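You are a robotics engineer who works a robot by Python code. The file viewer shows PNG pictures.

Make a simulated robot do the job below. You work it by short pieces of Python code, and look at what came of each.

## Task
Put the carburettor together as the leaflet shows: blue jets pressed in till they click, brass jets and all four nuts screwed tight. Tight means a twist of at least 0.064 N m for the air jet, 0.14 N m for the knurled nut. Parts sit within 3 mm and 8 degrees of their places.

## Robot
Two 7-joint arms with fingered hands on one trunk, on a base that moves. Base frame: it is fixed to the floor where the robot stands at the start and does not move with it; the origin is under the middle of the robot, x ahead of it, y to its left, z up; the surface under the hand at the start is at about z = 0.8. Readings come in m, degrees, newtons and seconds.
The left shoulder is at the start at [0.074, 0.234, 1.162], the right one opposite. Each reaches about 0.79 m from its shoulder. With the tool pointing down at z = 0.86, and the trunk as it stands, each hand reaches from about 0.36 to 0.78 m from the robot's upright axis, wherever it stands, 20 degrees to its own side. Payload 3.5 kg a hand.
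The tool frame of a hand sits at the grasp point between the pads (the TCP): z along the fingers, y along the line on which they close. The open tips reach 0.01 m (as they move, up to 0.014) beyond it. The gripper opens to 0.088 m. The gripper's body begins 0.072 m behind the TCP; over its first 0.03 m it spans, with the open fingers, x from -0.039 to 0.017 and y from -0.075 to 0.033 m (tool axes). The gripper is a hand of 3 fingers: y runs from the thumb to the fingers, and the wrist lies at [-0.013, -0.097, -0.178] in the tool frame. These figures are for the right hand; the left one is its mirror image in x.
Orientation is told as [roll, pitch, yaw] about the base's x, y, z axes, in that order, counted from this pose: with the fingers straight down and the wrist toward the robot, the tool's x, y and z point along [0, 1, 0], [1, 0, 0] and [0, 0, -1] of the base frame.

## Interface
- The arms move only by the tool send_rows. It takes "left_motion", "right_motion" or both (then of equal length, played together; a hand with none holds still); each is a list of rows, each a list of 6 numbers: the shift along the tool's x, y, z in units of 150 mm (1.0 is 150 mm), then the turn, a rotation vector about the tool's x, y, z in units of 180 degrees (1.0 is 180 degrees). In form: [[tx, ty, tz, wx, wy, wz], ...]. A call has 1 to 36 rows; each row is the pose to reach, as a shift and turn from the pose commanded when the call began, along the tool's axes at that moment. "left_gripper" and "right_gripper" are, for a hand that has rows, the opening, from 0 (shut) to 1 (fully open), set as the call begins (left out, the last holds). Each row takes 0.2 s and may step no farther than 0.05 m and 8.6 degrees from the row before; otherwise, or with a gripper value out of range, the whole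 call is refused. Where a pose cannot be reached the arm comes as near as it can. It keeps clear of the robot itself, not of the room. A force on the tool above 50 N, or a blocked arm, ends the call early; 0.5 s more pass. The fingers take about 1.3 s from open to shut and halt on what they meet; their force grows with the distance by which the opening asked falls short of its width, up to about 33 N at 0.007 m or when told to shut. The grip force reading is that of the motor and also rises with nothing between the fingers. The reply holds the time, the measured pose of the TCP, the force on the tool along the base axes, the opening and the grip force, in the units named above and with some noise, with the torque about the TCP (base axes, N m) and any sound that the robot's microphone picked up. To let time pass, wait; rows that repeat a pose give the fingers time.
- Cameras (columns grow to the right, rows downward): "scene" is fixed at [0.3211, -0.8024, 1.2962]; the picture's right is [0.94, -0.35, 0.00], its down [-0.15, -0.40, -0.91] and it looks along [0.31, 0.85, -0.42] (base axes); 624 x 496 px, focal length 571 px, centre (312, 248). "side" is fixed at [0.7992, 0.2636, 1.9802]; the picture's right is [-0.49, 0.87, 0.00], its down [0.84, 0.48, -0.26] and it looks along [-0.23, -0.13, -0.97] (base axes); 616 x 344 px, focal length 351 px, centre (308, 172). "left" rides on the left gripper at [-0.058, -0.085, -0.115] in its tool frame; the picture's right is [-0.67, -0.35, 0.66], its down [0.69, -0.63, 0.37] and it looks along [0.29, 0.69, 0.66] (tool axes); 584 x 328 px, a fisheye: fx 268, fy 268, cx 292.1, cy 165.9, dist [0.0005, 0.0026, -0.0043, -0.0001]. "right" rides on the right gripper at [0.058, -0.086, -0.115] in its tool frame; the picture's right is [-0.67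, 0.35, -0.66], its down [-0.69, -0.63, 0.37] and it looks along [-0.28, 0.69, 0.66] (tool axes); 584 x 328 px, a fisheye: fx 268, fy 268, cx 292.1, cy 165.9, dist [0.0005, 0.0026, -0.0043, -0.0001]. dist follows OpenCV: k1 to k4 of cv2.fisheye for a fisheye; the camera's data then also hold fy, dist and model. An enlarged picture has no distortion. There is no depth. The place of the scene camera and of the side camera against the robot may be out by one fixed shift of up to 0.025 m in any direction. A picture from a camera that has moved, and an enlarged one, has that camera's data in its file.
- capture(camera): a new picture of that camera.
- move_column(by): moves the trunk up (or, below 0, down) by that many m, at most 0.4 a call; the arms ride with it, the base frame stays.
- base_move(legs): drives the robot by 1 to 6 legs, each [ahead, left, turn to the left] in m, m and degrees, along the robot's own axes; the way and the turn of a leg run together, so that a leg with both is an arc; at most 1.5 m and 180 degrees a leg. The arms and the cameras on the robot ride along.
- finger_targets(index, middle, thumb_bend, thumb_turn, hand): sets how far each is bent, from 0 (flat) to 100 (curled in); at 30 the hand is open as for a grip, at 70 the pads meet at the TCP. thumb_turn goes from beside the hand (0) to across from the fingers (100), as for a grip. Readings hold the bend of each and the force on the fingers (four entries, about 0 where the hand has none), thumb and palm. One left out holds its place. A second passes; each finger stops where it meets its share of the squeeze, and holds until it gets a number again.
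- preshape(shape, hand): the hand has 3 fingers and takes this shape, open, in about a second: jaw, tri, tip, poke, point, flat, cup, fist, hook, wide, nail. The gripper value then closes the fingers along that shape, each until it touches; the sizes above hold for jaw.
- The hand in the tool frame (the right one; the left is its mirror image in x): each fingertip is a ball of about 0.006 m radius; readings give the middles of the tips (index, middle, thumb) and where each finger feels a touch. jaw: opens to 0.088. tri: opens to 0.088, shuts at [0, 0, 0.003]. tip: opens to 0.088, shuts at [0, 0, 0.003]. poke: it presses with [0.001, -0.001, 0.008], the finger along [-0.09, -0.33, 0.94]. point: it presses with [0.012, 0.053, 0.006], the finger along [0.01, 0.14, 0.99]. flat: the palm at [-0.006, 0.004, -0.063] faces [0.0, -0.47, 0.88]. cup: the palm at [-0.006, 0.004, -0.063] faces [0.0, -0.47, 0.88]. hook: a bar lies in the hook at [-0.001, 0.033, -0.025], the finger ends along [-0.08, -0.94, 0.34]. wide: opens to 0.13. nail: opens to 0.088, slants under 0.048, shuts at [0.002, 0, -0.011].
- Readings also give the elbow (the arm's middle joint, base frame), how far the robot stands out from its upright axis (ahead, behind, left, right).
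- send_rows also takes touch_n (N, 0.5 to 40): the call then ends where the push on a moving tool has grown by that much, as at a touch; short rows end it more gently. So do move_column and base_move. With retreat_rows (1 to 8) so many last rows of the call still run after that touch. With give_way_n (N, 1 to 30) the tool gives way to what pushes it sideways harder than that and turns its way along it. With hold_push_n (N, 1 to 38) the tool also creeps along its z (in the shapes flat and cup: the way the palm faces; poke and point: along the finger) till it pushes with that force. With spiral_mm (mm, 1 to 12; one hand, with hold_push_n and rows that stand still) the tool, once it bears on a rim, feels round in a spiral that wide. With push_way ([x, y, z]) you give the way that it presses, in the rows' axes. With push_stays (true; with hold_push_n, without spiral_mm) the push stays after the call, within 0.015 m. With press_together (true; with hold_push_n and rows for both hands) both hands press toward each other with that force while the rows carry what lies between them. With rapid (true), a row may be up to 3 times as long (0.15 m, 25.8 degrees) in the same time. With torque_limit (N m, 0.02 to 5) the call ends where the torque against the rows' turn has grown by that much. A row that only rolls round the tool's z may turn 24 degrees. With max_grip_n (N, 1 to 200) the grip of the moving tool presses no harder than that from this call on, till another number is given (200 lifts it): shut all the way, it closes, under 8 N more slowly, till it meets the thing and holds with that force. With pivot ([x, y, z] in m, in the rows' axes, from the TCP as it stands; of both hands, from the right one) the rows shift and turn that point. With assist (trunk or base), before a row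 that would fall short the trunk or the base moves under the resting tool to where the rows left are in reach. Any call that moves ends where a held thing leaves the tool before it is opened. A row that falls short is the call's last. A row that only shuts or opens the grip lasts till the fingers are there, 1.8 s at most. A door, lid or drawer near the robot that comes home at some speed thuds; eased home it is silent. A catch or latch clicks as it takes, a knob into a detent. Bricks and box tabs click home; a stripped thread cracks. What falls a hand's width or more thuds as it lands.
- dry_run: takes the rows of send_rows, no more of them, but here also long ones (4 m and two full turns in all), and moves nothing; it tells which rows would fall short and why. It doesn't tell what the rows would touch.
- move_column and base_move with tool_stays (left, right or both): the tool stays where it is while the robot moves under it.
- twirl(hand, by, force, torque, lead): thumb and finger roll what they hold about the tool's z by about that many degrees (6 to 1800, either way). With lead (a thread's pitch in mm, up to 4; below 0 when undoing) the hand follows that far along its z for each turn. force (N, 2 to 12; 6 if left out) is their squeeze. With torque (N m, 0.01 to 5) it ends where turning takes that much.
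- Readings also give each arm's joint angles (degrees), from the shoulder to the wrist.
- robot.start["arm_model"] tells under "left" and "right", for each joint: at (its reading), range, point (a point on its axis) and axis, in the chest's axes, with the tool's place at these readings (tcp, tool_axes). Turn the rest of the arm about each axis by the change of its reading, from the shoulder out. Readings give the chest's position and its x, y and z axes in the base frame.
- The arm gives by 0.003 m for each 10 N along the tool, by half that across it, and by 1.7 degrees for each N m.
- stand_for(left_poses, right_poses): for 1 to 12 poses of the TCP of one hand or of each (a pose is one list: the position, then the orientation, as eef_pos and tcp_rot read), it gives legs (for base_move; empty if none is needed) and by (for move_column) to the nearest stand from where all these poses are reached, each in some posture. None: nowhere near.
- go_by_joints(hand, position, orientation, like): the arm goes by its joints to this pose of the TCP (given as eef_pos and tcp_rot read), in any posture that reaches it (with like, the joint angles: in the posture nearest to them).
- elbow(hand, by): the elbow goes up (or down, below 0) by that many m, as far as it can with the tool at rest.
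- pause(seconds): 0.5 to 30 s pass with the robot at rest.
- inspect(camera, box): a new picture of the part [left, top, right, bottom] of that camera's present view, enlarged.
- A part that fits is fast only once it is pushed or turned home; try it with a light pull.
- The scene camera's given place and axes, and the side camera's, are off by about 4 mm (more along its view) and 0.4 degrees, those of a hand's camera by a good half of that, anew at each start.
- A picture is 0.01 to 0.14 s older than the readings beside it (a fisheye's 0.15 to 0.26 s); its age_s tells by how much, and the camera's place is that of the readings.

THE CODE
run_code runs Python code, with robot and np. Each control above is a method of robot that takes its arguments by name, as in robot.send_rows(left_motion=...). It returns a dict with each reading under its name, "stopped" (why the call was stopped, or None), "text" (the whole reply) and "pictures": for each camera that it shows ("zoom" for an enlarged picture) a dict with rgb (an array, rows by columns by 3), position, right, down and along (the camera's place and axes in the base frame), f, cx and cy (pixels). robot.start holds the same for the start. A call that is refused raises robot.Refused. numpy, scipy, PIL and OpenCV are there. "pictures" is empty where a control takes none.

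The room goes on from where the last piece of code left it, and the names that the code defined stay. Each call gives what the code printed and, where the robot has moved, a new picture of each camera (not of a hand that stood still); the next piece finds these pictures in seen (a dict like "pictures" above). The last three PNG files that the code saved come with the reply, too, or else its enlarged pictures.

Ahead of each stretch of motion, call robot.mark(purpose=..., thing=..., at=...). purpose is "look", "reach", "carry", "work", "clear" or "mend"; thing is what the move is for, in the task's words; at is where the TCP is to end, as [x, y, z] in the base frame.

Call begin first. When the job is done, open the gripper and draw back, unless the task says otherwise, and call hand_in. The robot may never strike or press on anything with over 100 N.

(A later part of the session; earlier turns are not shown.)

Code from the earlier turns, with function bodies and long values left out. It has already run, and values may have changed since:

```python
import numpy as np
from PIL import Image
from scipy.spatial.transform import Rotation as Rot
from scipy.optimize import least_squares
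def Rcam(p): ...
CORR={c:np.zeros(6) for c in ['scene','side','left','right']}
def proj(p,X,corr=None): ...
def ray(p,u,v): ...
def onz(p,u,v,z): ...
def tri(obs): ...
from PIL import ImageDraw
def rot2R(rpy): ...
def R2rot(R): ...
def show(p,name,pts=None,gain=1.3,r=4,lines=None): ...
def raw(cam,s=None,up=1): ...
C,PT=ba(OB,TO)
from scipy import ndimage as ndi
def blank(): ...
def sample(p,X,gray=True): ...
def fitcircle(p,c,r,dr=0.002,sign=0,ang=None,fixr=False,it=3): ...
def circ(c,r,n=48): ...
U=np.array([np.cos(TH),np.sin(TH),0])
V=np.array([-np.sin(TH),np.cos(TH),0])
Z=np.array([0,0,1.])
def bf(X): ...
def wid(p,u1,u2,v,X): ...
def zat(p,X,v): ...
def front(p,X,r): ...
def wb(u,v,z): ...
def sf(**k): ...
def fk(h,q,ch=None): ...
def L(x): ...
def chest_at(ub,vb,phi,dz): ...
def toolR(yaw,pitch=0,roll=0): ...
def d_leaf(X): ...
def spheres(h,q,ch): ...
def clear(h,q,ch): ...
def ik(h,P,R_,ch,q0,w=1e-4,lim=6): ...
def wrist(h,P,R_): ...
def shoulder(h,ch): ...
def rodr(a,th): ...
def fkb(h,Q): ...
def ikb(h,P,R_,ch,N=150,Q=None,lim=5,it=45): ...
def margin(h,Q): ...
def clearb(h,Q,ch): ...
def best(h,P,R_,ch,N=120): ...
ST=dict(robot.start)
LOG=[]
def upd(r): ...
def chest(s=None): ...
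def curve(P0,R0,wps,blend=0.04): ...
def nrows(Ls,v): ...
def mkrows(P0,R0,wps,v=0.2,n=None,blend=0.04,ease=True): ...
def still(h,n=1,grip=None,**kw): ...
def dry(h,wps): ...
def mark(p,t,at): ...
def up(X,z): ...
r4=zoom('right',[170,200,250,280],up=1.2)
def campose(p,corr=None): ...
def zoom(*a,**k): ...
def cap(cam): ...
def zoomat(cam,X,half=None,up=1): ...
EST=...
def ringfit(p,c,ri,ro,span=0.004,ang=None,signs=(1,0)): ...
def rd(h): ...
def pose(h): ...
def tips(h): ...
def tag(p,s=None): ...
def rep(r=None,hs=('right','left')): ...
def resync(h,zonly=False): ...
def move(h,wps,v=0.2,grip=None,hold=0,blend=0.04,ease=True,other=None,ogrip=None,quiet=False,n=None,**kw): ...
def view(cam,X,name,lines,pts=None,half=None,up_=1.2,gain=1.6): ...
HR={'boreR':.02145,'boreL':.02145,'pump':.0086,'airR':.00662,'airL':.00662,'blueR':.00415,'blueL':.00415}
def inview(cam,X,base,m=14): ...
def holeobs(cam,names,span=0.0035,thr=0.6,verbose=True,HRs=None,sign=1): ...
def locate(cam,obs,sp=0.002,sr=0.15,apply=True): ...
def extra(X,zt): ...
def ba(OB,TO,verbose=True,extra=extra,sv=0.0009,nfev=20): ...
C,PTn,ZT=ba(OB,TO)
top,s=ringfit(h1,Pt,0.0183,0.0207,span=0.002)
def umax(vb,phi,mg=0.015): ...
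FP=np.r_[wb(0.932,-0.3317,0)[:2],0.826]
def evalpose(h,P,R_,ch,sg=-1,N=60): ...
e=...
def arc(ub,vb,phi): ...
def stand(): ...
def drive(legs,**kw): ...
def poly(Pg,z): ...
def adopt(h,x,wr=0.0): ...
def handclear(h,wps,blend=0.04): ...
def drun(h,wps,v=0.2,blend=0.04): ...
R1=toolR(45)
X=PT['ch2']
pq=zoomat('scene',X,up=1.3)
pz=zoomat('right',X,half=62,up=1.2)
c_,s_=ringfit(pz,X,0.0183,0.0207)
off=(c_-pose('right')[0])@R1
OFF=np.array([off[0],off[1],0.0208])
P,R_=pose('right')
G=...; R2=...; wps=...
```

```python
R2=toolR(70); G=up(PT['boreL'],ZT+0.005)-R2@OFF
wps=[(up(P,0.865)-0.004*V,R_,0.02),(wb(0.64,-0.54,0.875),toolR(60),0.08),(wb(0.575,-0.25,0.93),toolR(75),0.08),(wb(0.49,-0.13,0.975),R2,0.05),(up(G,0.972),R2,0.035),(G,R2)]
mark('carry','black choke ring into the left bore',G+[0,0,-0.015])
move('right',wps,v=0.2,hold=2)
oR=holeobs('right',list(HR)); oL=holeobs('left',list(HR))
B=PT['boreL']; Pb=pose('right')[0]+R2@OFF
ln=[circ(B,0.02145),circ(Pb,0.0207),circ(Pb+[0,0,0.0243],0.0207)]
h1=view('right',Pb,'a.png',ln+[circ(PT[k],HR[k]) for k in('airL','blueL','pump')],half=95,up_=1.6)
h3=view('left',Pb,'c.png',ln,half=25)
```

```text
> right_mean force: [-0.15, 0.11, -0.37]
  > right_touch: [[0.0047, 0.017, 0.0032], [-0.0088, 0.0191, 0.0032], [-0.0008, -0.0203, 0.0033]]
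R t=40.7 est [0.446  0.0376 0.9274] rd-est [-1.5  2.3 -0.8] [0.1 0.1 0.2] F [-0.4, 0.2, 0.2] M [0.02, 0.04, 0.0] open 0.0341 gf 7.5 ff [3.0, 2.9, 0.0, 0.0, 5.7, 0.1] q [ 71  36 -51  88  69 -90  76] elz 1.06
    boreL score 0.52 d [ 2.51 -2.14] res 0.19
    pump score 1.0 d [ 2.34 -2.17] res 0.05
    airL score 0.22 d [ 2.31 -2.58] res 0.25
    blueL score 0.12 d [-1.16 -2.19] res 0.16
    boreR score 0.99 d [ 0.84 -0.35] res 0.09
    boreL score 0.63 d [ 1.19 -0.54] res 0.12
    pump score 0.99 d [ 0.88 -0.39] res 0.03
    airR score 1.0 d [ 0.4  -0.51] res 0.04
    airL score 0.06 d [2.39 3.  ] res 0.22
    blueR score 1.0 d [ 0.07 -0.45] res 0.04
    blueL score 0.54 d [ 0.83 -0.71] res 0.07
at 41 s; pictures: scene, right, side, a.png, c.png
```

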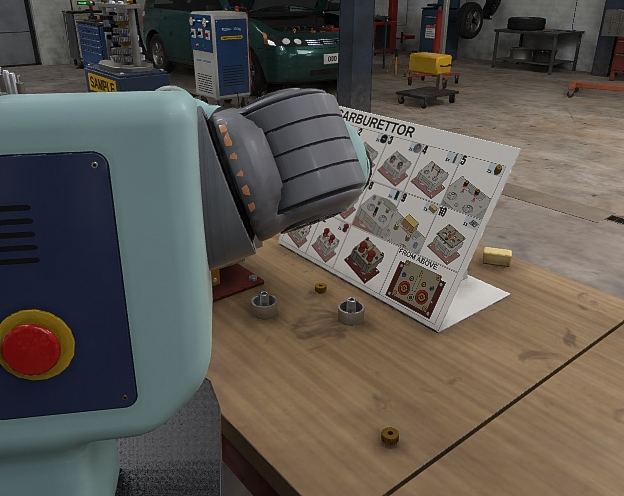

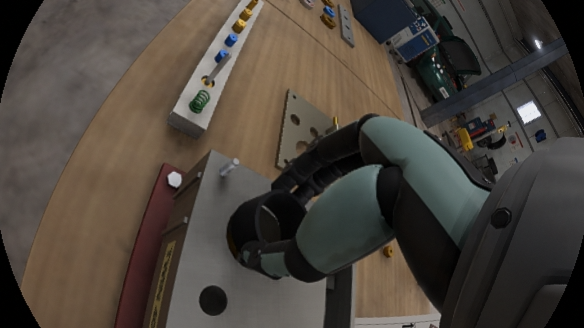

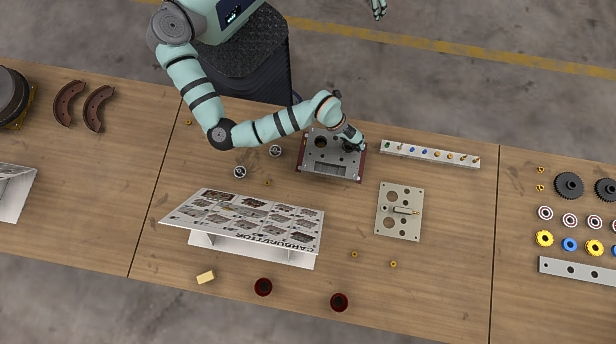

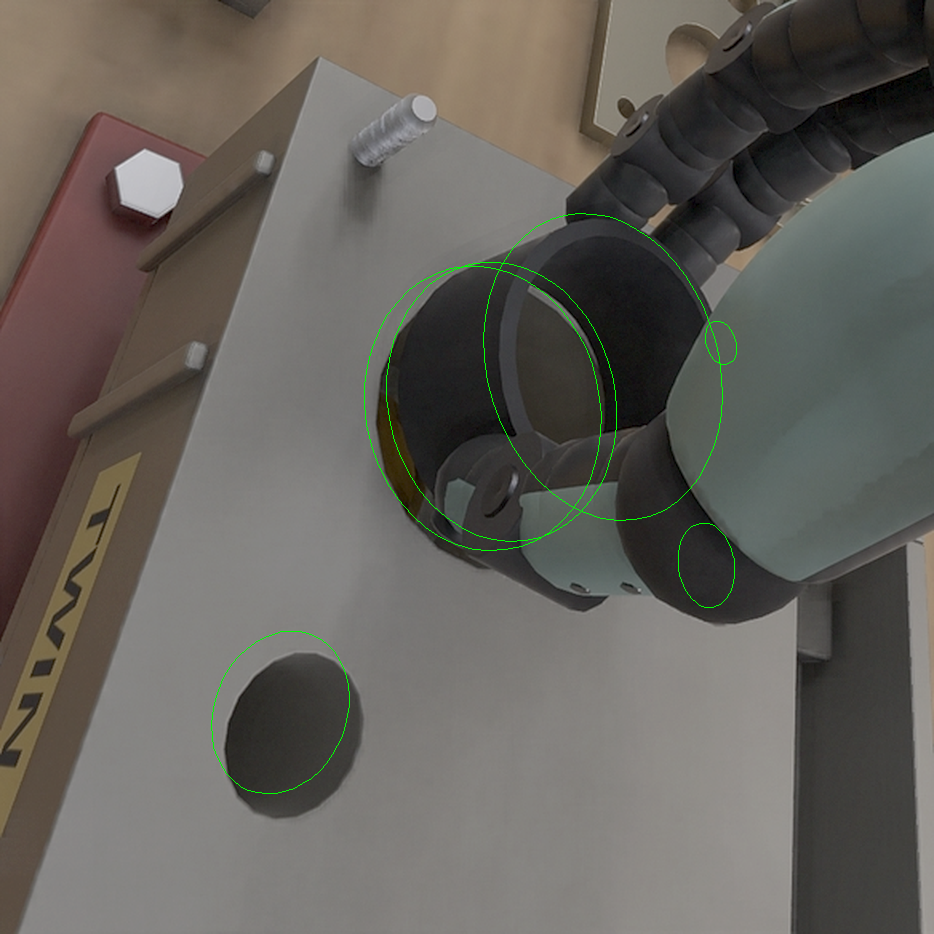

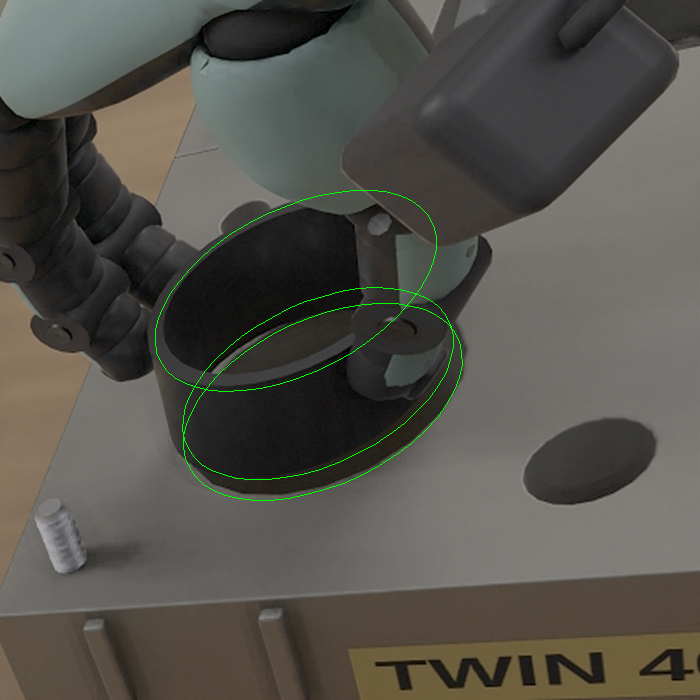

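```python
locate('right',{k:oR[k] for k in('pump','boreL')},sr=0.05); locate('left',{k:oL[k] for k in('pump','boreR','airR','blueR','blueL')},sr=0.1,sp=0.001)
def tri2(items):
    return tri([(p,*proj(p,c)) for p,c in items])
t0_=PT['boreL']+[0,0,0.029]
ta,s1=ringfit(h1,t0_,0.0183,0.0207,span=0.005); tb,s2=ringfit(h3,t0_,0.0183,0.0207,span=0.005)
top,e=tri2([(h1,ta),(h3,tb)]); print(s1,s2,e,'top-bore',bf(top-PT['boreL'])*1000)
def facing(p,c,w=70):
    d=campose(p)[1]-c; return np.degrees(np.arctan2(d[1],d[0]))+np.arange(-w,w+1,3)
b0=top-[0,0,0.0243]
ba_,s1=ringfit(h1,b0,0.0207,None,span=0.002,ang=facing(h1,b0,80)); bb_,s2=ringfit(h3,b0,0.0207,None,span=0.002,ang=facing(h3,b0,80))
print(s1,s2,'bottom-bore',bf(ba_-PT['boreL'])*1000,bf(bb_-PT['boreL'])*1000)
ln=[circ(PT['boreL'],.02145),circ(top,.0207),circ(top,.0183),circ(b0,.0207),circ(b0,.0183)]
h1=view('right',b0,'a.png',ln,half=55,up_=1.4,gain=2.4); show(h3,'b.png',lines=ln,gain=2.4)
```

```text
Traceback (most recent call last):
  File "code49", line 2, in <module>
    locate('right',{k:oR[k] for k in('pump','boreL')},sr=0.05); locate('left',{k:oL[k] for k in('pump','boreR','airR','blueR','blueL')},sr=0.1,sp=0.001)
                      ~~^^^
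KeyError: 'boreL'
at 41 s; pictures: none, as the robot has not moved
```

```python
oR=holeobs('right',['pump','boreL'],thr=0.45,verbose=False); oL=holeobs('left',['pump','boreR','airR','blueR','blueL'],thr=0.5,verbose=False)
locate('right',oR,sr=0.05); locate('left',oL,sr=0.1,sp=0.001)
def tri2(items):
    return tri([(p,*proj(p,c)) for p,c in items])
t0_=PT['boreL']+[0,0,0.029]
ta,s1=ringfit(h1,t0_,0.0183,0.0207,span=0.005); tb,s2=ringfit(h3,t0_,0.0183,0.0207,span=0.005)
top,e=tri2([(h1,ta),(h3,tb)]); print(s1,s2,e,'top-bore',bf(top-PT['boreL'])*1000)
def facing(p,c,w=70):
    d=campose(p)[1]-c; return np.degrees(np.arctan2(d[1],d[0]))+np.arange(-w,w+1,3)
b0=top-[0,0,0.0243]
ba_,s1=ringfit(h1,b0,0.0207,None,span=0.002,ang=facing(h1,b0,80)); bb_,s2=ringfit(h3,b0,0.0207,None,span=0.002,ang=facing(h3,b0,80))
print(s1,s2,'bottom-bore',bf(ba_-PT['boreL'])*1000,bf(bb_-PT['boreL'])*1000)
ln=[circ(PT['boreL'],.02145),circ(top,.0207),circ(top,.0183),circ(b0,.0207),circ(b0,.0183)]
h1=view('right',b0,'a.png',ln,half=55,up_=1.4,gain=2.4); show(h3,'b.png',lines=ln,gain=2.4)
```

```text
locate right dpos(bench) [-2.33  2.2  -0.17] drot [ 0.01  0.   -0.02] res mm 0.07
  locate left dpos(bench) [-2.28  0.27 -0.02] drot [ 0.04 -0.21 -0.1 ] res mm 0.31
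0.7 0.77 [np.float64(0.06), np.float64(0.06)] top-bore [ 1.1935  2.85   27.6461]
0.38 0.32 bottom-bore [-0.0371  3.1157  3.3461] [0.7062 3.1238 3.3461]
at 41 s; pictures: a.png, b.png
```

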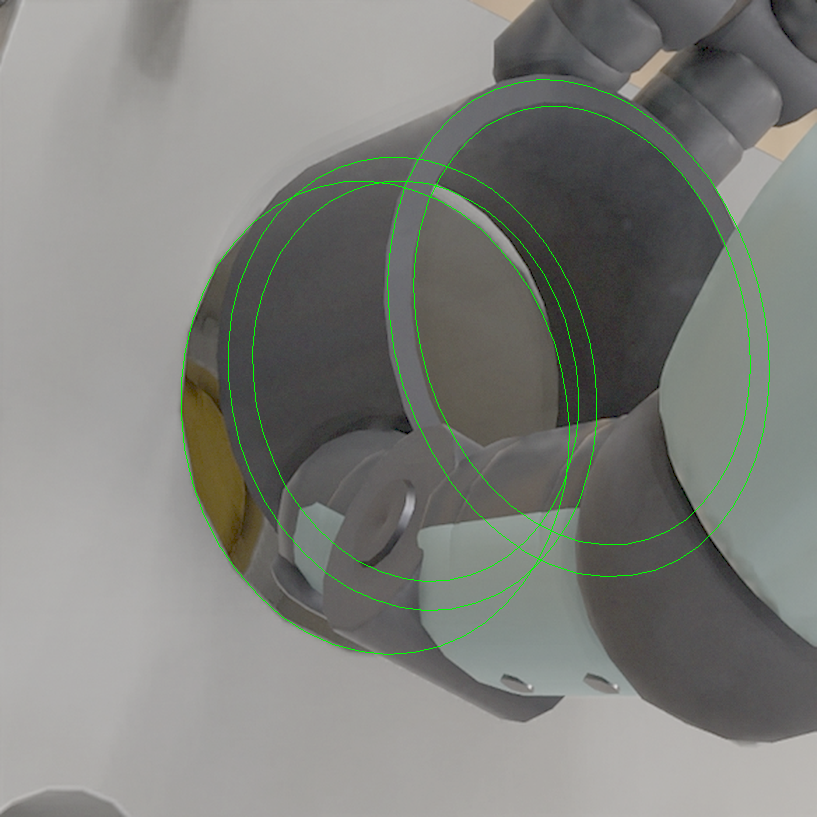

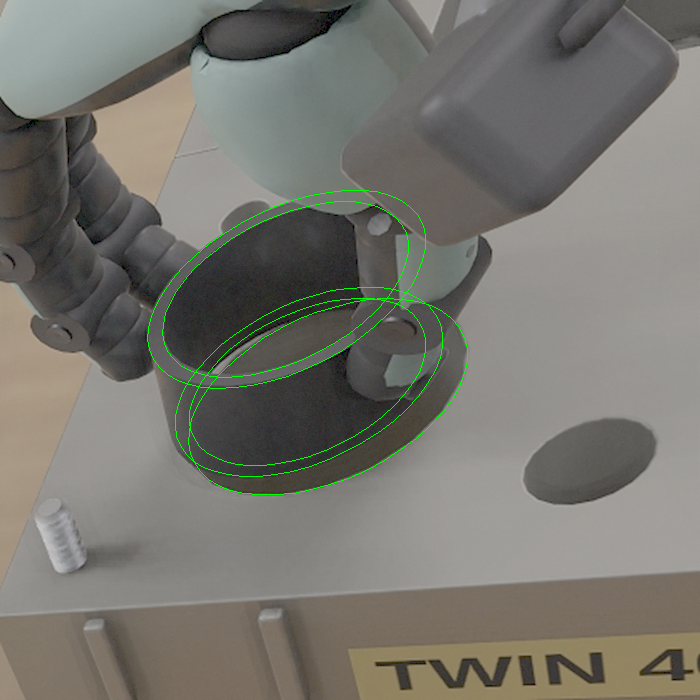

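```python
def cylpts(p,c,ax,model):
    """model: ('c',r,h,side[,w]) circles, side +1 near / -1 far / 0 all; ('s',r,h0,h1) silhouettes. returns local points & tangents"""
    t=campose(p)[1]; d=t-c; e1=d-ax*(d@ax); dist=np.linalg.norm(e1); e1/=dist; e2=np.cross(ax,e1); X=[];T=[]
    for m in model:
        if m[0]=='c':
            w=m[4] if len(m)>4 else 75
            A=np.radians(np.arange(0,360,6) if m[3]==0 else np.arange(-w,w+1,5)+(0 if m[3]>0 else 180))
            X.append(c+ax*m[2]+m[1]*(np.cos(A)[:,None]*e1+np.sin(A)[:,None]*e2)); T.append(-np.sin(A)[:,None]*e1+np.cos(A)[:,None]*e2)
        else:
            a=np.arccos(min(1,m[1]/dist)); hs=np.linspace(m[2],m[3],max(4,int((m[3]-m[2])/0.0012)))
            for sg in (m[4:] or (1,-1)):
                X.append(c+ax*hs[:,None]+m[1]*(np.cos(a)*e1+sg*np.sin(a)*e2)); T.append(np.tile(ax,(len(hs),1)))
    return np.concatenate(X),np.concatenate(T)
def edges(p,X,T,rng_m):
    uv=proj(p,X); tt=proj(p,X+T*1e-4)-uv; tt/=np.linalg.norm(tt,axis=1)[:,None]; n=np.c_[-tt[:,1],tt[:,0]]
    sc=p['f']/np.mean((X-campose(p)[1])@campose(p)[0][:,2]); k=max(3,rng_m*sc); s=np.linspace(-k,k,41)
    im=p.setdefault('_s',ndi.gaussian_filter(np.sqrt(p['rgb'].astype(float))*16,(1.2,1.2,0)))
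    G=0
    for ch in range(3):
        I=sum(ndi.map_coordinates(im[...,ch],[(uv[:,1,None]+n[:,1,None]*s+o*tt[:,1,None])-.5,(uv[:,0,None]+n[:,0,None]*s+o*tt[:,0,None])-.5],order=1,mode='nearest') for o in(-2,0,2))/3
        G=G+np.gradient(I,s,axis=1)**2
    G=np.sqrt(G); Gw=np.minimum(G,12+0.1*G)*np.exp(-0.5*(s/k)**2*1.5); j=Gw.argmax(1); g=G[np.arange(len(j)),j]
    return uv+n*s[j][:,None],n,np.clip((g-0.8)/2.5,0,1)*(j>0)*(j<40),sc
def fitcyl(views,c,model,ax=(0,0,1),sz=0.001,st=2.0,sxy=0.005,rngs=(0.0015,0.001,0.0006,0.0004),verbose=True):
    c=np.array(c,float); c0=c.copy(); ax=np.array(ax,float); ax0=ax.copy()
    for rg in rngs:
        data=[]
        for i,p in enumerate(views):
            X,T=cylpts(p,c,ax,model[i] if isinstance(model,dict) else model); data.append((p,X-c,*edges(p,X,T,rg)))
        def f(x):
            Rm=Rot.from_rotvec([x[3],x[4],0]).as_matrix(); o=[((proj(p,c+x[:3]+Xl@Rm.T)-E)*n).sum(1)/sc/max(0.00012,rg/6)*w for p,Xl,E,n,w,sc in data]
            return np.concatenate(o),np.r_[(c+x[:3]-c0)/[sxy,sxy,sz],(Rm@ax-ax0)[:2]/np.radians(st)]
        def g(x):
            a,b=f(x); return np.r_[np.sign(a)*np.sqrt(np.log1p(a*a))*0.6,b]
        s=least_squares(g,np.zeros(5),x_scale=[1e-3]*3+[0.03]*2,max_nfev=15); c=c+s.x[:3]; ax=Rot.from_rotvec([s.x[3],s.x[4],0]).apply(ax)
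    a=f(np.zeros(5) if False else np.zeros(5))[0] if False else s.fun[:-5]
    if verbose: print('  fit',bf(c),'tilt(u,v) deg',np.degrees(bf(ax)[:2]).round(1),'inliers',int(((np.abs(a)<0.45)&(a!=0)).sum()),'/',len(a))
    return c,ax
def showfit(p,name,c,ax,model,extra=None,gain=2.0):
    X,_=cylpts(p,c,ax,model); im=Image.fromarray((255*(p['rgb']/255.)**(1/gain)).astype(np.uint8)); d=ImageDraw.Draw(im)
    for u,v in proj(p,X): d.rectangle([u-1,v-1,u+0.5,v+0.5],fill=(255,0,255))
    for Ln in extra or []: d.line([tuple(x) for x in proj(p,np.array(Ln))],fill=(0,255,0))
    im.save(name)
CHOKE=[('c',.0207,.0243,0),('c',.0183,.0243,0),('c',.0207,0,1),('c',.0183,0,-1,50),('s',.0207,.001,.023)]
c,ax=fitcyl([h1,h3],PT['boreL']+0.0003*U+0.0028*V+[0,0,0.004],CHOKE,sz=0.002,st=4); print(bf(c-PT['boreL'])*1000)
c_,ax_=fitcyl([h1],c,CHOKE,sz=0.002,st=4); print(bf(c_-PT['boreL'])*1000)
showfit(h1,'a.png',c,ax,CHOKE,[circ(PT['boreL'],.02145)],2.4)
```

```text
fit [0.4482 0.0377 0.9065] tilt(u,v) deg [ 1.9 -1.4] inliers 273 / 416
[-1.0191  2.5931  4.8481]
  fit [0.4482 0.0376 0.9065] tilt(u,v) deg [ 1.8 -1.4] inliers 138 / 208
[-0.9984  2.5348  4.8366]
at 41 s; pictures: a.png
```

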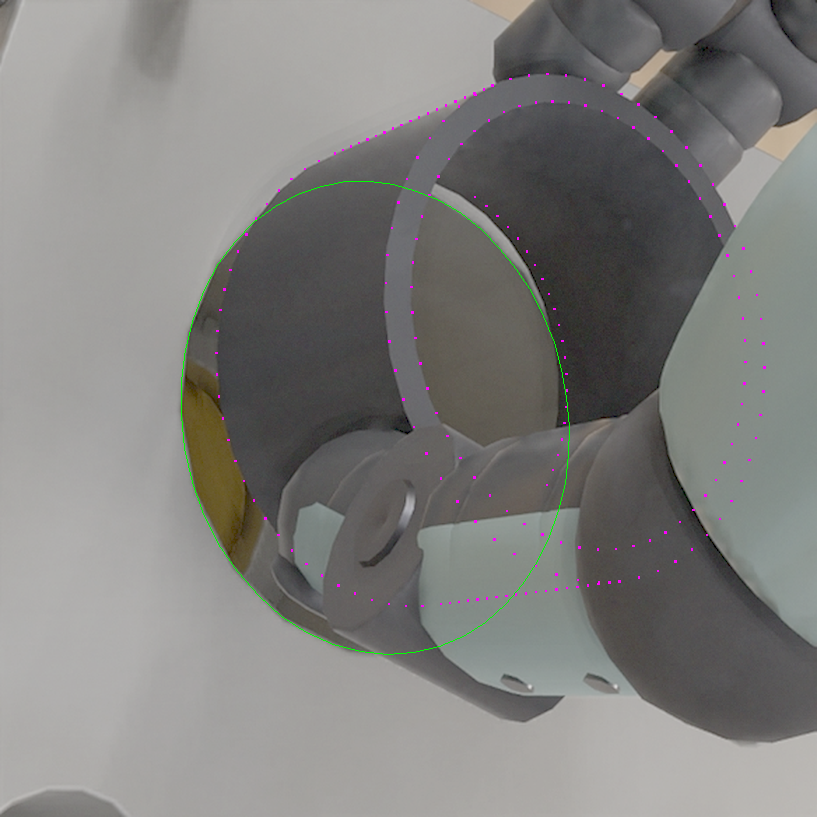

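```python
for H in (0.0243,0.025,0.0257):
    M=[('c',.0207,H,0),('c',.0183,H,0),('c',.0207,0,1),('s',.0207,.001,.023)]
    c_,ax_=fitcyl([r4],up(PT['ch1'],0.8278-H),M,sz=0.002,st=4)
    c_,ax_=fitcyl([h1,h3],c,M,sz=0.002,st=4); print('   held',bf(c_-PT['boreL'])*1000)
blank()
```

```text
fit [ 0.4472 -0.3916  0.805 ] tilt(u,v) deg [0.1 0.1] inliers 175 / 187
  fit [0.4483 0.0378 0.9065] tilt(u,v) deg [ 1.8 -1.6] inliers 255 / 374
   held [-0.9266  2.6921  4.8245]
  fit [ 0.4475 -0.3917  0.8041] tilt(u,v) deg [-0.2  0.1] inliers 167 / 187
  fit [0.4486 0.0381 0.9056] tilt(u,v) deg [ 1.4 -1.8] inliers 216 / 374
   held [-0.5384  2.9623  3.9302]
  fit [ 0.4476 -0.3917  0.8032] tilt(u,v) deg [-0.4  0.2] inliers 162 / 187
  fit [0.4485 0.038  0.905 ] tilt(u,v) deg [ 1.4 -1.7] inliers 210 / 374
   held [-0.6727  2.8564  3.3646]
at 41 s; pictures: z.png
```

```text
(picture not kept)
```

```python
def truth(h):
    """take the located view as the hand's true place"""
    v=(h,round(ST['time'],2)); x=CORR.get(v); P,R_=pose(h)
    return P+x[3:] if x is not None else P
def align(h,c,ax,target,yaw=0):
    P=truth(h); R_=pose(h)[1]; EST[h]=(P,R_)
    k=np.cross(ax,Z); Q=Rot.from_rotvec(Z*np.radians(yaw))*Rot.from_rotvec(k/max(np.linalg.norm(k),1e-9)*np.arcsin(np.linalg.norm(k)))
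    return target+Q.apply(P-c),Q.as_matrix()@R_
c,ax=fitcyl([h1,h3],c,CHOKE[:3]+CHOKE[4:],sz=0.002,st=4)
Pa,Ra=align('right',c,ax,PT['boreL']+[0,0,0.0035])
move('right',[(Pa,Ra)],v=0.02,n=2,quiet=True)
r=move('right',[(Pa+[0,0,-0.0125],Ra)],v=0.025,touch_n=4,hold=1)
h1=view('right',PT['boreL'],'a.png',[],half=60,gain=2.2)
```

```text
fit [0.4483 0.0378 0.9065] tilt(u,v) deg [ 1.8 -1.6] inliers 255 / 374
STOPPED: stopped in row 4 (right hand): the force on the tool changed by as much as was asked; the commanded pose now lies on the row's line, as far along as the tool got
  > right_touch: [[0.0042, 0.0176, 0.0028], [-0.0089, 0.0199, 0.0027], [-0.0003, -0.0198, 0.0024]]
  > stopped in row 4 (right hand): the force on the tool changed by as much as was asked; the commanded pose now lies on the row's line, as far along as the tool got
R t=42.8 est [0.4439 0.0377 0.9197] rd-est [ 2.2 -0.5  0. ] [-0.1 -0.1  0.2] F [-0.7, 0.2, 0.2] M [0.01, -0.02, -0.02] open 0.0339 gf 6.7 ff [3.1, 3.2, 0.0, 0.1, 5.9, 0.0] q [ 71  35 -52  87  69 -92  76] elz 1.06
at 43 s; pictures: scene, right, side, a.png
```

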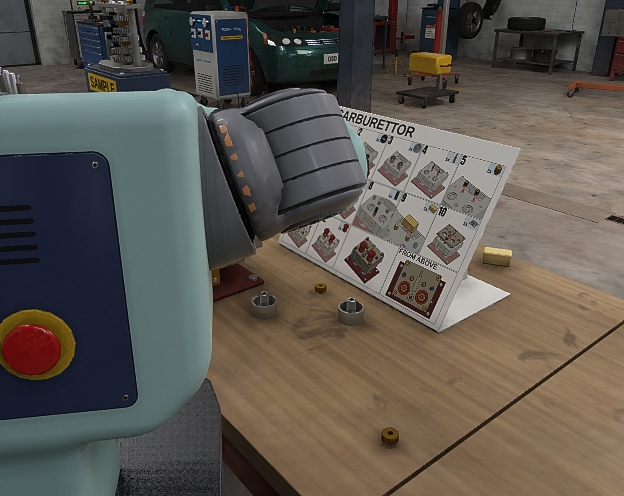

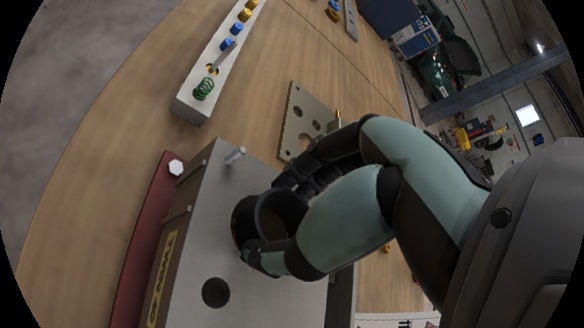

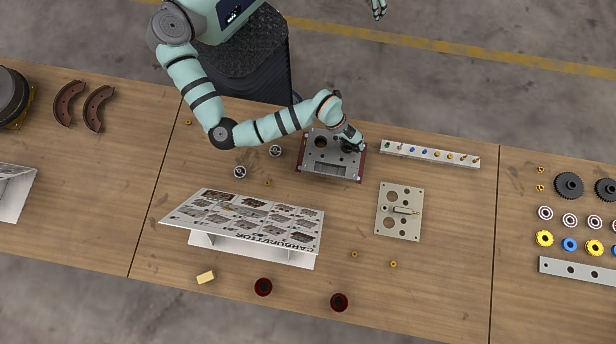

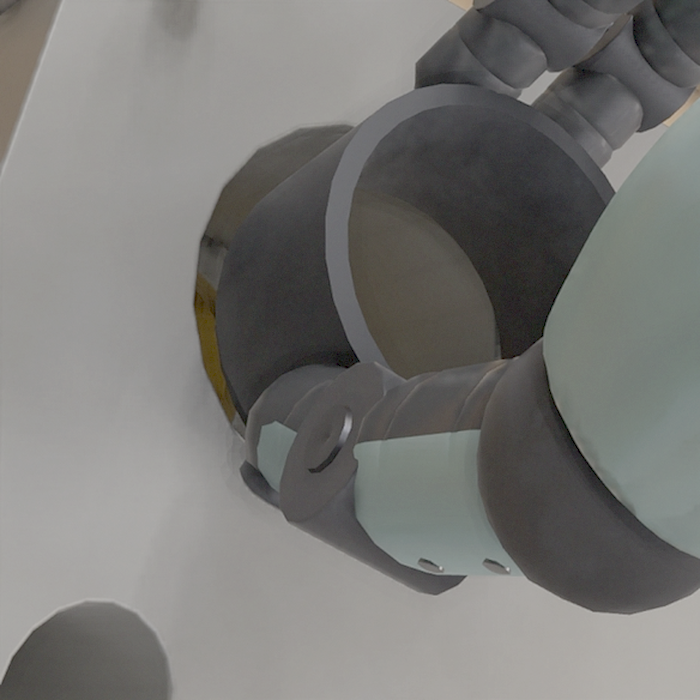

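```python
oR=holeobs('right',['pump','boreL'],thr=0.3); oL=holeobs('left',['pump','boreR','airR','blueR','blueL'],thr=0.5,verbose=False)
locate('right',oR,sr=0.05); locate('left',oL,sr=0.1,sp=0.001)
h1=zoomat('right',PT['boreL'],half=60,up=1.3); h3=zoomat('left',PT['boreL']+[0,0,0.01],half=25,up=1.2)
M=CHOKE[:3]+CHOKE[4:]
ta,s1=ringfit(h1,PT['boreL']+[0,0,0.023],0.0183,0.0207,span=0.006); print(bf(ta-PT['boreL'])*1000,s1)
c,ax=fitcyl([h1,h3],ta-[0,0,0.0243],M,sz=0.003,st=10,rngs=(0.003,0.002,0.0015,0.001,0.0006,0.0004)); print(bf(c-PT['boreL'])*1000)
showfit(h1,'a.png',c,ax,M,[circ(PT['boreL'],.02145)],2.4); showfit(h3,'b.png',c,ax,M,[circ(PT['boreL'],.02145)],2.4)
print(bf(Pa),[ (l['time'],bf(l['right_eef_pos']),l['right_tcp_rot']) for l in LOG[-3:]],R2rot(Ra))
```

```text
pump score 1.0 d [-1.62  1.52] res 0.06
    boreL score 0.35 d [-1.35  1.25] res 0.16
  locate right dpos(bench) [ 1.18 -1.49  0.54] drot [ 0.01  0.   -0.03] res mm 0.15
  locate left dpos(bench) [-2.32  0.68 -0.21] drot [ 0.09 -0.23 -0.1 ] res mm 0.32
[-0.088  -0.8688 23.    ] 0.54
  fit [0.4495 0.036  0.8996] tilt(u,v) deg [ 0.4 -1.2] inliers 144 / 374
[ 0.3628  0.883  -2.0125]
[0.4439 0.0377 0.9257] [(40.7, array([0.4445, 0.0399, 0.9266]), [0.1, -0.1, 89.2]), (41.5, array([0.4466, 0.0358, 0.9254]), [-2.3, 0.9, 89.2]), (42.8, array([0.4461, 0.0372, 0.9197]), [-2.3, 1.0, 89.2])] [-2.2006  0.9177 89.0093]
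at 43 s; pictures: a.png, b.png
```

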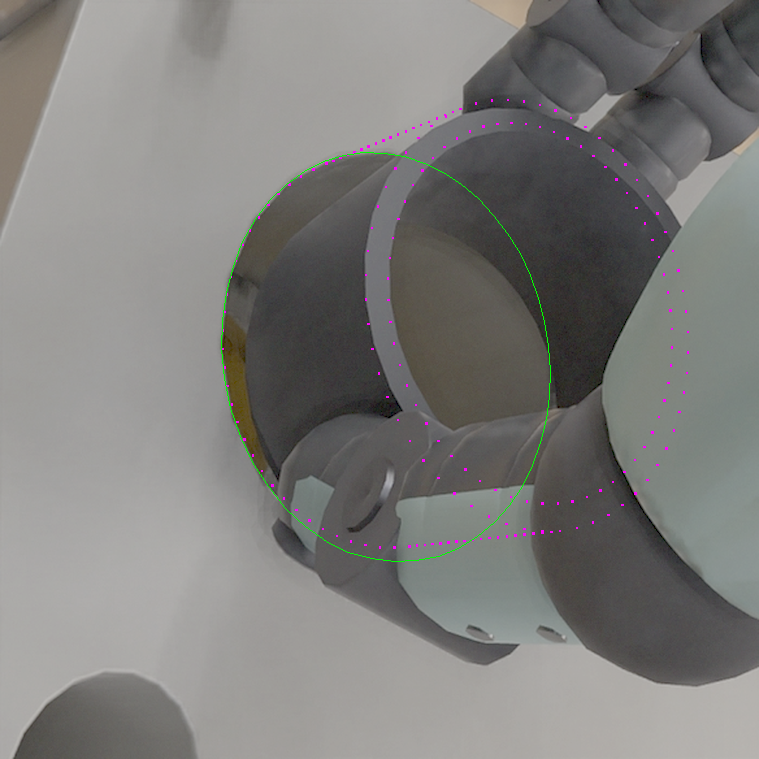

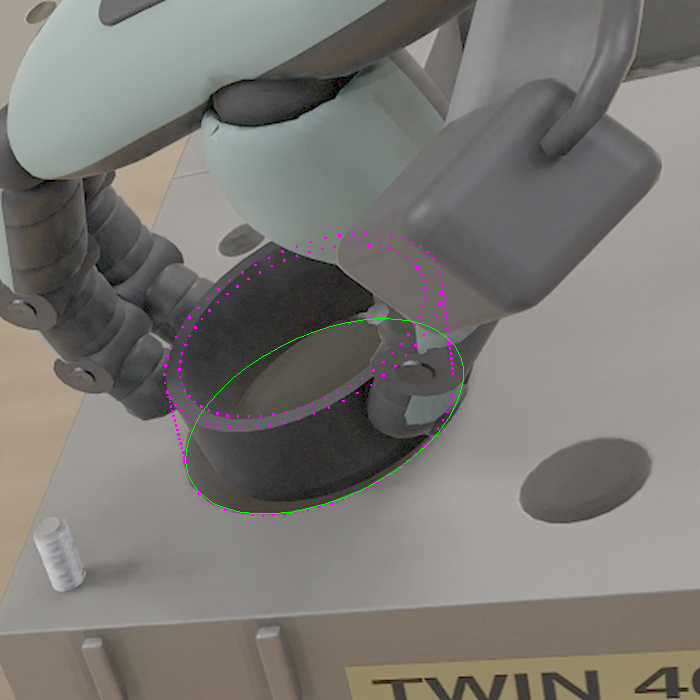

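```python
bestf=[]
for tu,tv in [(-3,8),(-3,12),(0,10),(-6,10)]:
    ax0=Z+np.radians(tu)*U+np.radians(tv)*V; ax0/=np.linalg.norm(ax0)
    t_=PT['boreL']+[0,0,0.0235]-0.001*V
    c,ax=fitcyl([h1,h3],t_-ax0*0.0243,M,ax=ax0,sz=0.003,st=10,rngs=(0.002,0.0015,0.001,0.0006,0.0004)); print(bf(c-PT['boreL'])*1000); bestf.append((c,ax))
c,ax=bestf[1]
showfit(h1,'a.png',c,ax,M,[circ(PT['boreL'],.02145)],2.4)
```

```text
fit [0.4521 0.0328 0.9   ] tilt(u,v) deg [-4.1  6.3] inliers 181 / 374
[ 2.9367 -2.2642 -1.6478]
  fit [0.4523 0.0322 0.9005] tilt(u,v) deg [-4.9  7.4] inliers 176 / 374
[ 3.1158 -2.9294 -1.1752]
  fit [0.452  0.0328 0.9   ] tilt(u,v) deg [-4.   6.4] inliers 182 / 374
[ 2.8622 -2.3176 -1.5953]
  fit [0.4523 0.0322 0.9005] tilt(u,v) deg [-4.9  7.4] inliers 181 / 374
[ 3.1092 -2.9328 -1.1733]
at 43 s; pictures: a.png
```

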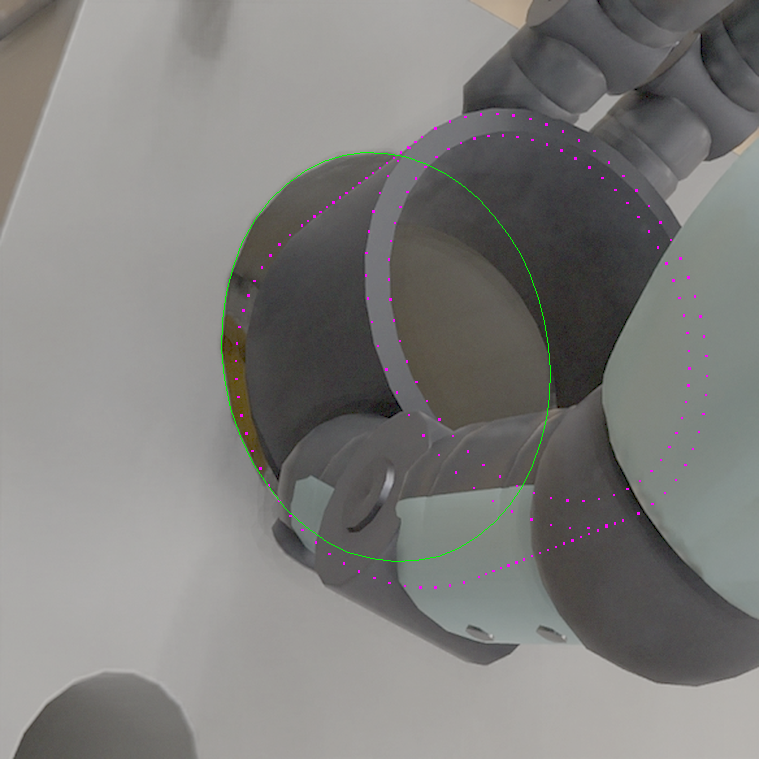

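```python
res_=[]
for dz in (0.0,0.001,0.002):
  for tu,tv in [(-3,9),(-5,11)]:
    ax0=Z+np.radians(tu)*U+np.radians(tv)*V; ax0/=np.linalg.norm(ax0)
    c,ax=fitcyl([h1,h3],PT['boreL']+[0,0,dz]+0.002*U-0.004*V,M,ax=ax0,sz=0.002,st=10,rngs=(0.0015,0.001,0.001,0.0006,0.0004,0.0004)); print(bf(c-PT['boreL'])*1000); res_.append((c,ax))
c,ax=res_[3]
showfit(h1,'a.png',c,ax,M,[circ(PT['boreL'],.02145)],2.4); showfit(h3,'b.png',c,ax,M,[circ(PT['boreL'],.02145)],2.4)
```

```text
fit [0.4524 0.0323 0.9003] tilt(u,v) deg [-4.9  7.3] inliers 179 / 374
[ 3.191  -2.8179 -1.2887]
  fit [0.4526 0.0327 0.8999] tilt(u,v) deg [-4.7  6.8] inliers 154 / 374
[ 3.3813 -2.3724 -1.736 ]
  fit [0.4535 0.0337 0.901 ] tilt(u,v) deg [-7.2  4.8] inliers 207 / 374
[ 4.2696 -1.3724 -0.6653]
  fit [0.4536 0.0339 0.9008] tilt(u,v) deg [-7.3  4.6] inliers 199 / 374
[ 4.3857 -1.2526 -0.8073]
  fit [0.4525 0.0326 0.902 ] tilt(u,v) deg [-4.7  8.4] inliers 164 / 374
[ 3.2987 -2.4973  0.3927]
  fit [0.4535 0.0338 0.9009] tilt(u,v) deg [-7.2  4.6] inliers 202 / 374
[ 4.3479 -1.2812 -0.7632]
at 43 s; pictures: a.png, b.png
```

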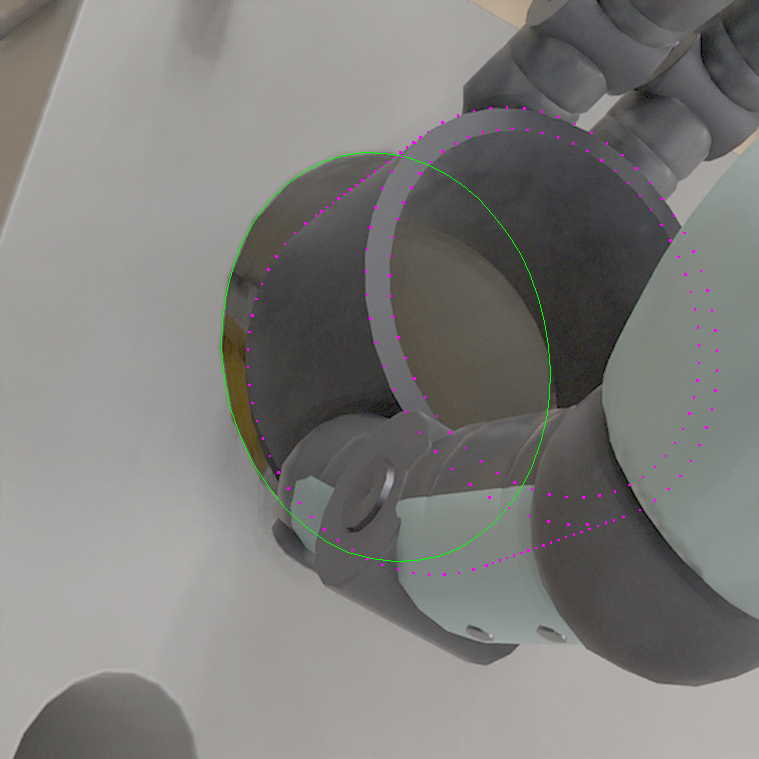

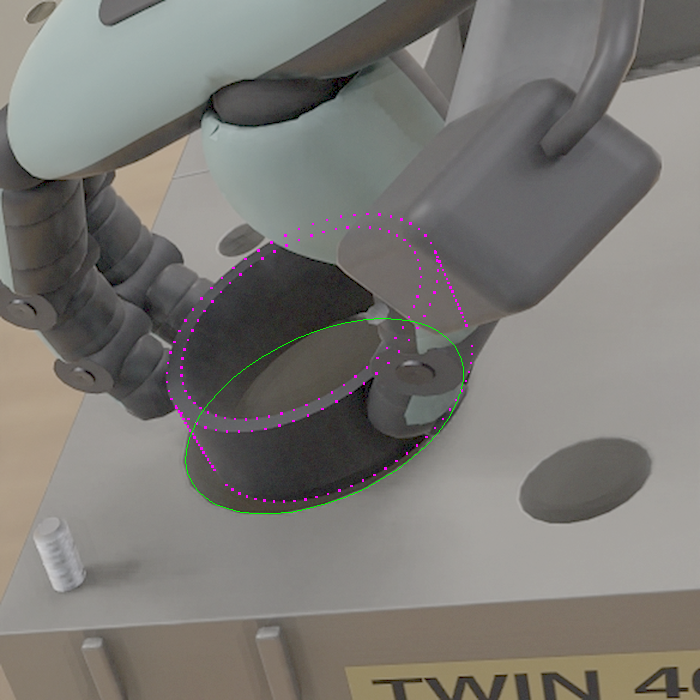

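```python
c,ax=res_[2]
Pa,Ra=align('right',c,ax,PT['boreL']+[0,0,0.0025])
mark('mend','black choke ring caught on the rim of the left bore',Pa+[0,0,-0.008])
P,R_=pose('right')
move('right',[(P+[0,0,0.002],R_,0.001),(Pa,Ra)],v=0.05,n=4,hold=2)
def meas_ring(B,M,z0,hol,holL,cam='right',oth='left',ax0=Z,half=60,name='a.png',**k):
    o=holeobs(cam,hol,thr=0.3,verbose=False); locate(cam,o,sr=0.05)
    vs=[zoomat(cam,B+[0,0,0.01],half=half,up=1.3)]
    if holL:
        o=holeobs(oth,holL,thr=0.6,verbose=False); locate(oth,o,sr=0.1,sp=0.001); vs.append(zoomat(oth,B+[0,0,0.01],half=25,up=1.2))
    out=[]
    for du,dv in [(0,0),(1.5,0),(-1.5,0),(0,1.5),(0,-1.5)]:
        c,ax=fitcyl(vs,B+[0,0,z0]+(du*U+dv*V)/1000,M,ax=ax0,verbose=False,**{'sz':0.0015,'st':4,**k})
        sc=0
        for p in vs:
            X,T=cylpts(p,c,ax,M); E,n,w,s=edges(p,X,T,0.0004); sc+=(w*(np.abs(((E-proj(p,X))*n).sum(1)/s)<0.00018)).sum()
        out.append((sc,c,ax))
    out.sort(key=lambda t:-t[0])
    for sc,c,ax in out[:3]: print('   score',round(sc),'part-hole mm',(bf(c-B)*1000).round(2),'tilt',np.degrees(bf(ax)[:2]).round(1))
    sc,c,ax=out[0]; showfit(vs[0],name,c,ax,M,gain=2.4)
    return c,ax,vs
c,ax,vs=meas_ring(PT['boreL'],M,0.0025,['pump','boreL'],['pump','boreR','airR','blueR'])
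```

```text
> right_mean force: [0.19, -0.16, -0.3]
  > right_touch: [[0.0042, 0.0182, 0.003], [-0.0092, 0.0201, 0.0037], [-0.0012, -0.0184, 0.0011]]
R t=44.1 est [0.4433 0.0359 0.9244] rd-est [1.  1.3 0.3] [ 0.2 -0.2  0.2] F [-0.8, 0.9, 0.7] M [0.01, 0.02, -0.01] open 0.0326 gf 7.1 ff [2.9, 3.2, 0.0, 0.0, 6.1, 0.1] q [ 68  38 -49  90  68 -85  75] elz 1.05
  locate right dpos(bench) [ 1.23 -1.17  0.65] drot [ 0.01  0.   -0.03] res mm 0.11
  locate left dpos(bench) [-2.12  0.24 -0.05] drot [ 0.04 -0.22 -0.09] res mm 0.31
   score 212 part-hole mm [ 1.6  -1.52  2.73] tilt [0.6 1. ]
   score 113 part-hole mm [-2.24 -1.98  4.18] tilt [ 1.4 -0.9]
   score 100 part-hole mm [-0.26 -0.67  2.85] tilt [0.1 2.4]
at 44 s; pictures: scene, right, side, a.png
```

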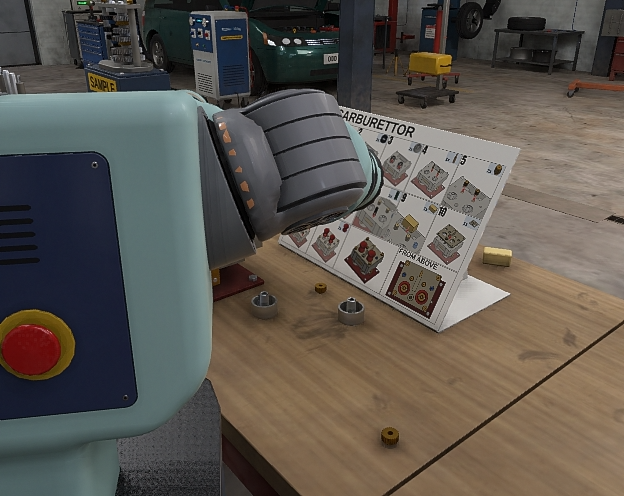

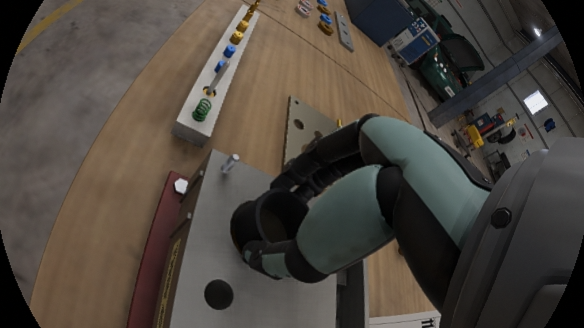

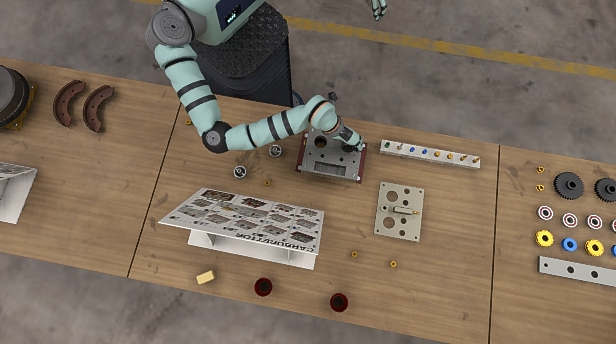

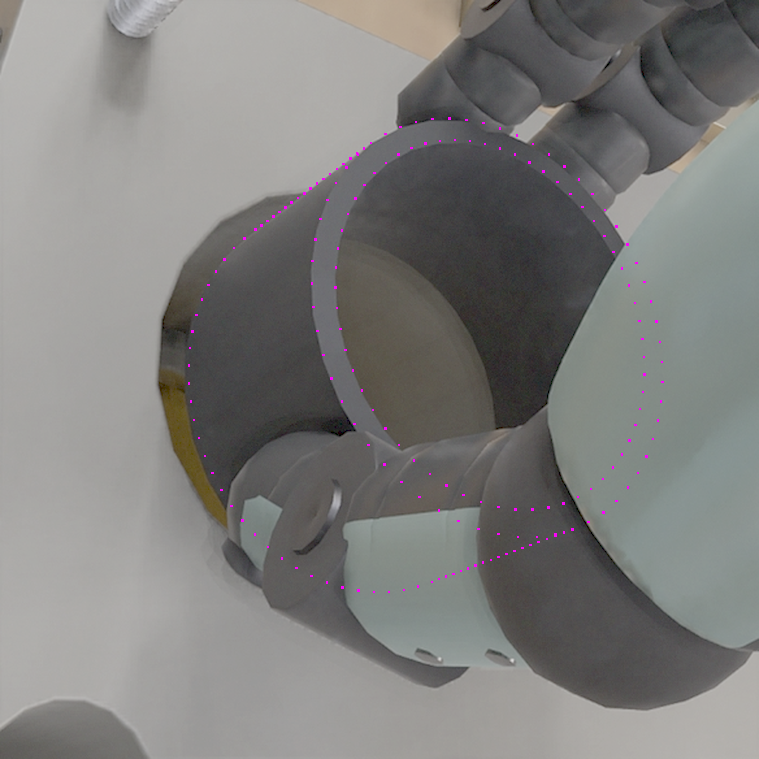

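```python
Pa,Ra=align('right',c,Z,PT['boreL']+[0,0,0.002])
move('right',[(Pa,Ra)],v=0.02,n=1,hold=2)
c,ax,vs=meas_ring(PT['boreL'],M,0.002,['pump','boreL'],['pump','boreR','airR','blueR'])
```

```text
> right_mean force: [0.44, -0.22, -0.07]
  > right_touch: [[0.0042, 0.0184, 0.0026], [-0.009, 0.02, 0.004], [-0.0009, -0.0187, 0.0021]]
R t=44.8 est [0.443  0.0362 0.9244] rd-est [-0.9  1.4 -0.8] [ 0.2 -0.2  0.2] F [-0.4, 0.3, 0.7] M [0.02, 0.0, 0.02] open 0.0326 gf 7.3 ff [2.9, 3.2, 0.0, 0.0, 6.1, 0.0] q [ 68  38 -49  90  68 -85  75] elz 1.05
  locate right dpos(bench) [ 0.14  0.47 -0.02] drot [ 0.    0.   -0.01] res mm 0.03
  locate left dpos(bench) [-2.16  0.31 -0.09] drot [ 0.03 -0.21 -0.09] res mm 0.28
   score 202 part-hole mm [-0.2   0.06  2.5 ] tilt [0.7 1.2]
   score 200 part-hole mm [-0.29 -0.09  2.65] tilt [0.7 1.4]
   score 198 part-hole mm [-0.02  0.35  2.33] tilt [0.6 0.9]
at 45 s; pictures: scene, side, a.png
```

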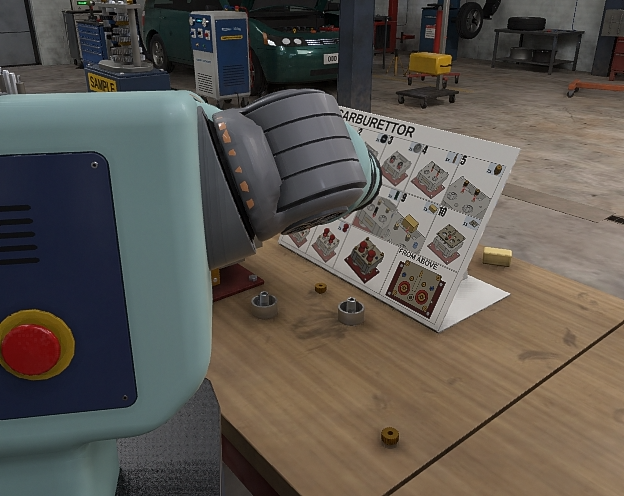

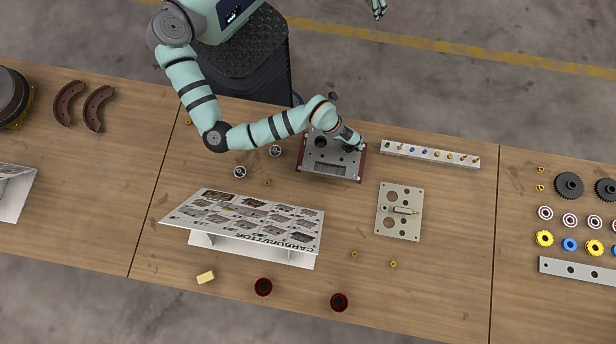

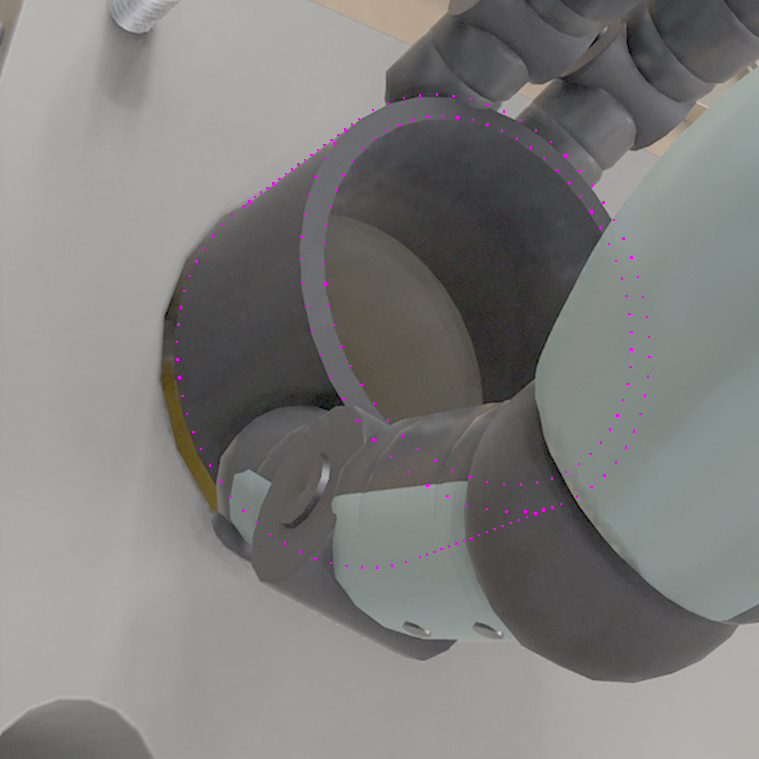

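```python
P,R_=pose('right')
r=move('right',[(P+[0,0,-0.0085],R_)],v=0.02,touch_n=3,hold=1)
h1=view('right',PT['boreL'],'a.png',[],half=60,gain=2.2)
```

```text
> right_touch: [[0.0044, 0.0189, 0.003], [-0.0089, 0.0201, 0.0034], [-0.0011, -0.02, 0.0026]]
R t=46.2 est [0.443  0.0362 0.9159] rd-est [-0.5  1.2 -1.1] [ 0.2 -0.2  0.2] F [-0.6, 1.1, -0.8] M [0.0, 0.05, -0.01] open 0.0326 gf 6.7 ff [2.9, 3.2, 0.0, 0.1, 5.9, 0.1] q [ 67  37 -49  89  67 -84  75] elz 1.05
at 46 s; pictures: scene, right, side, a.png
```

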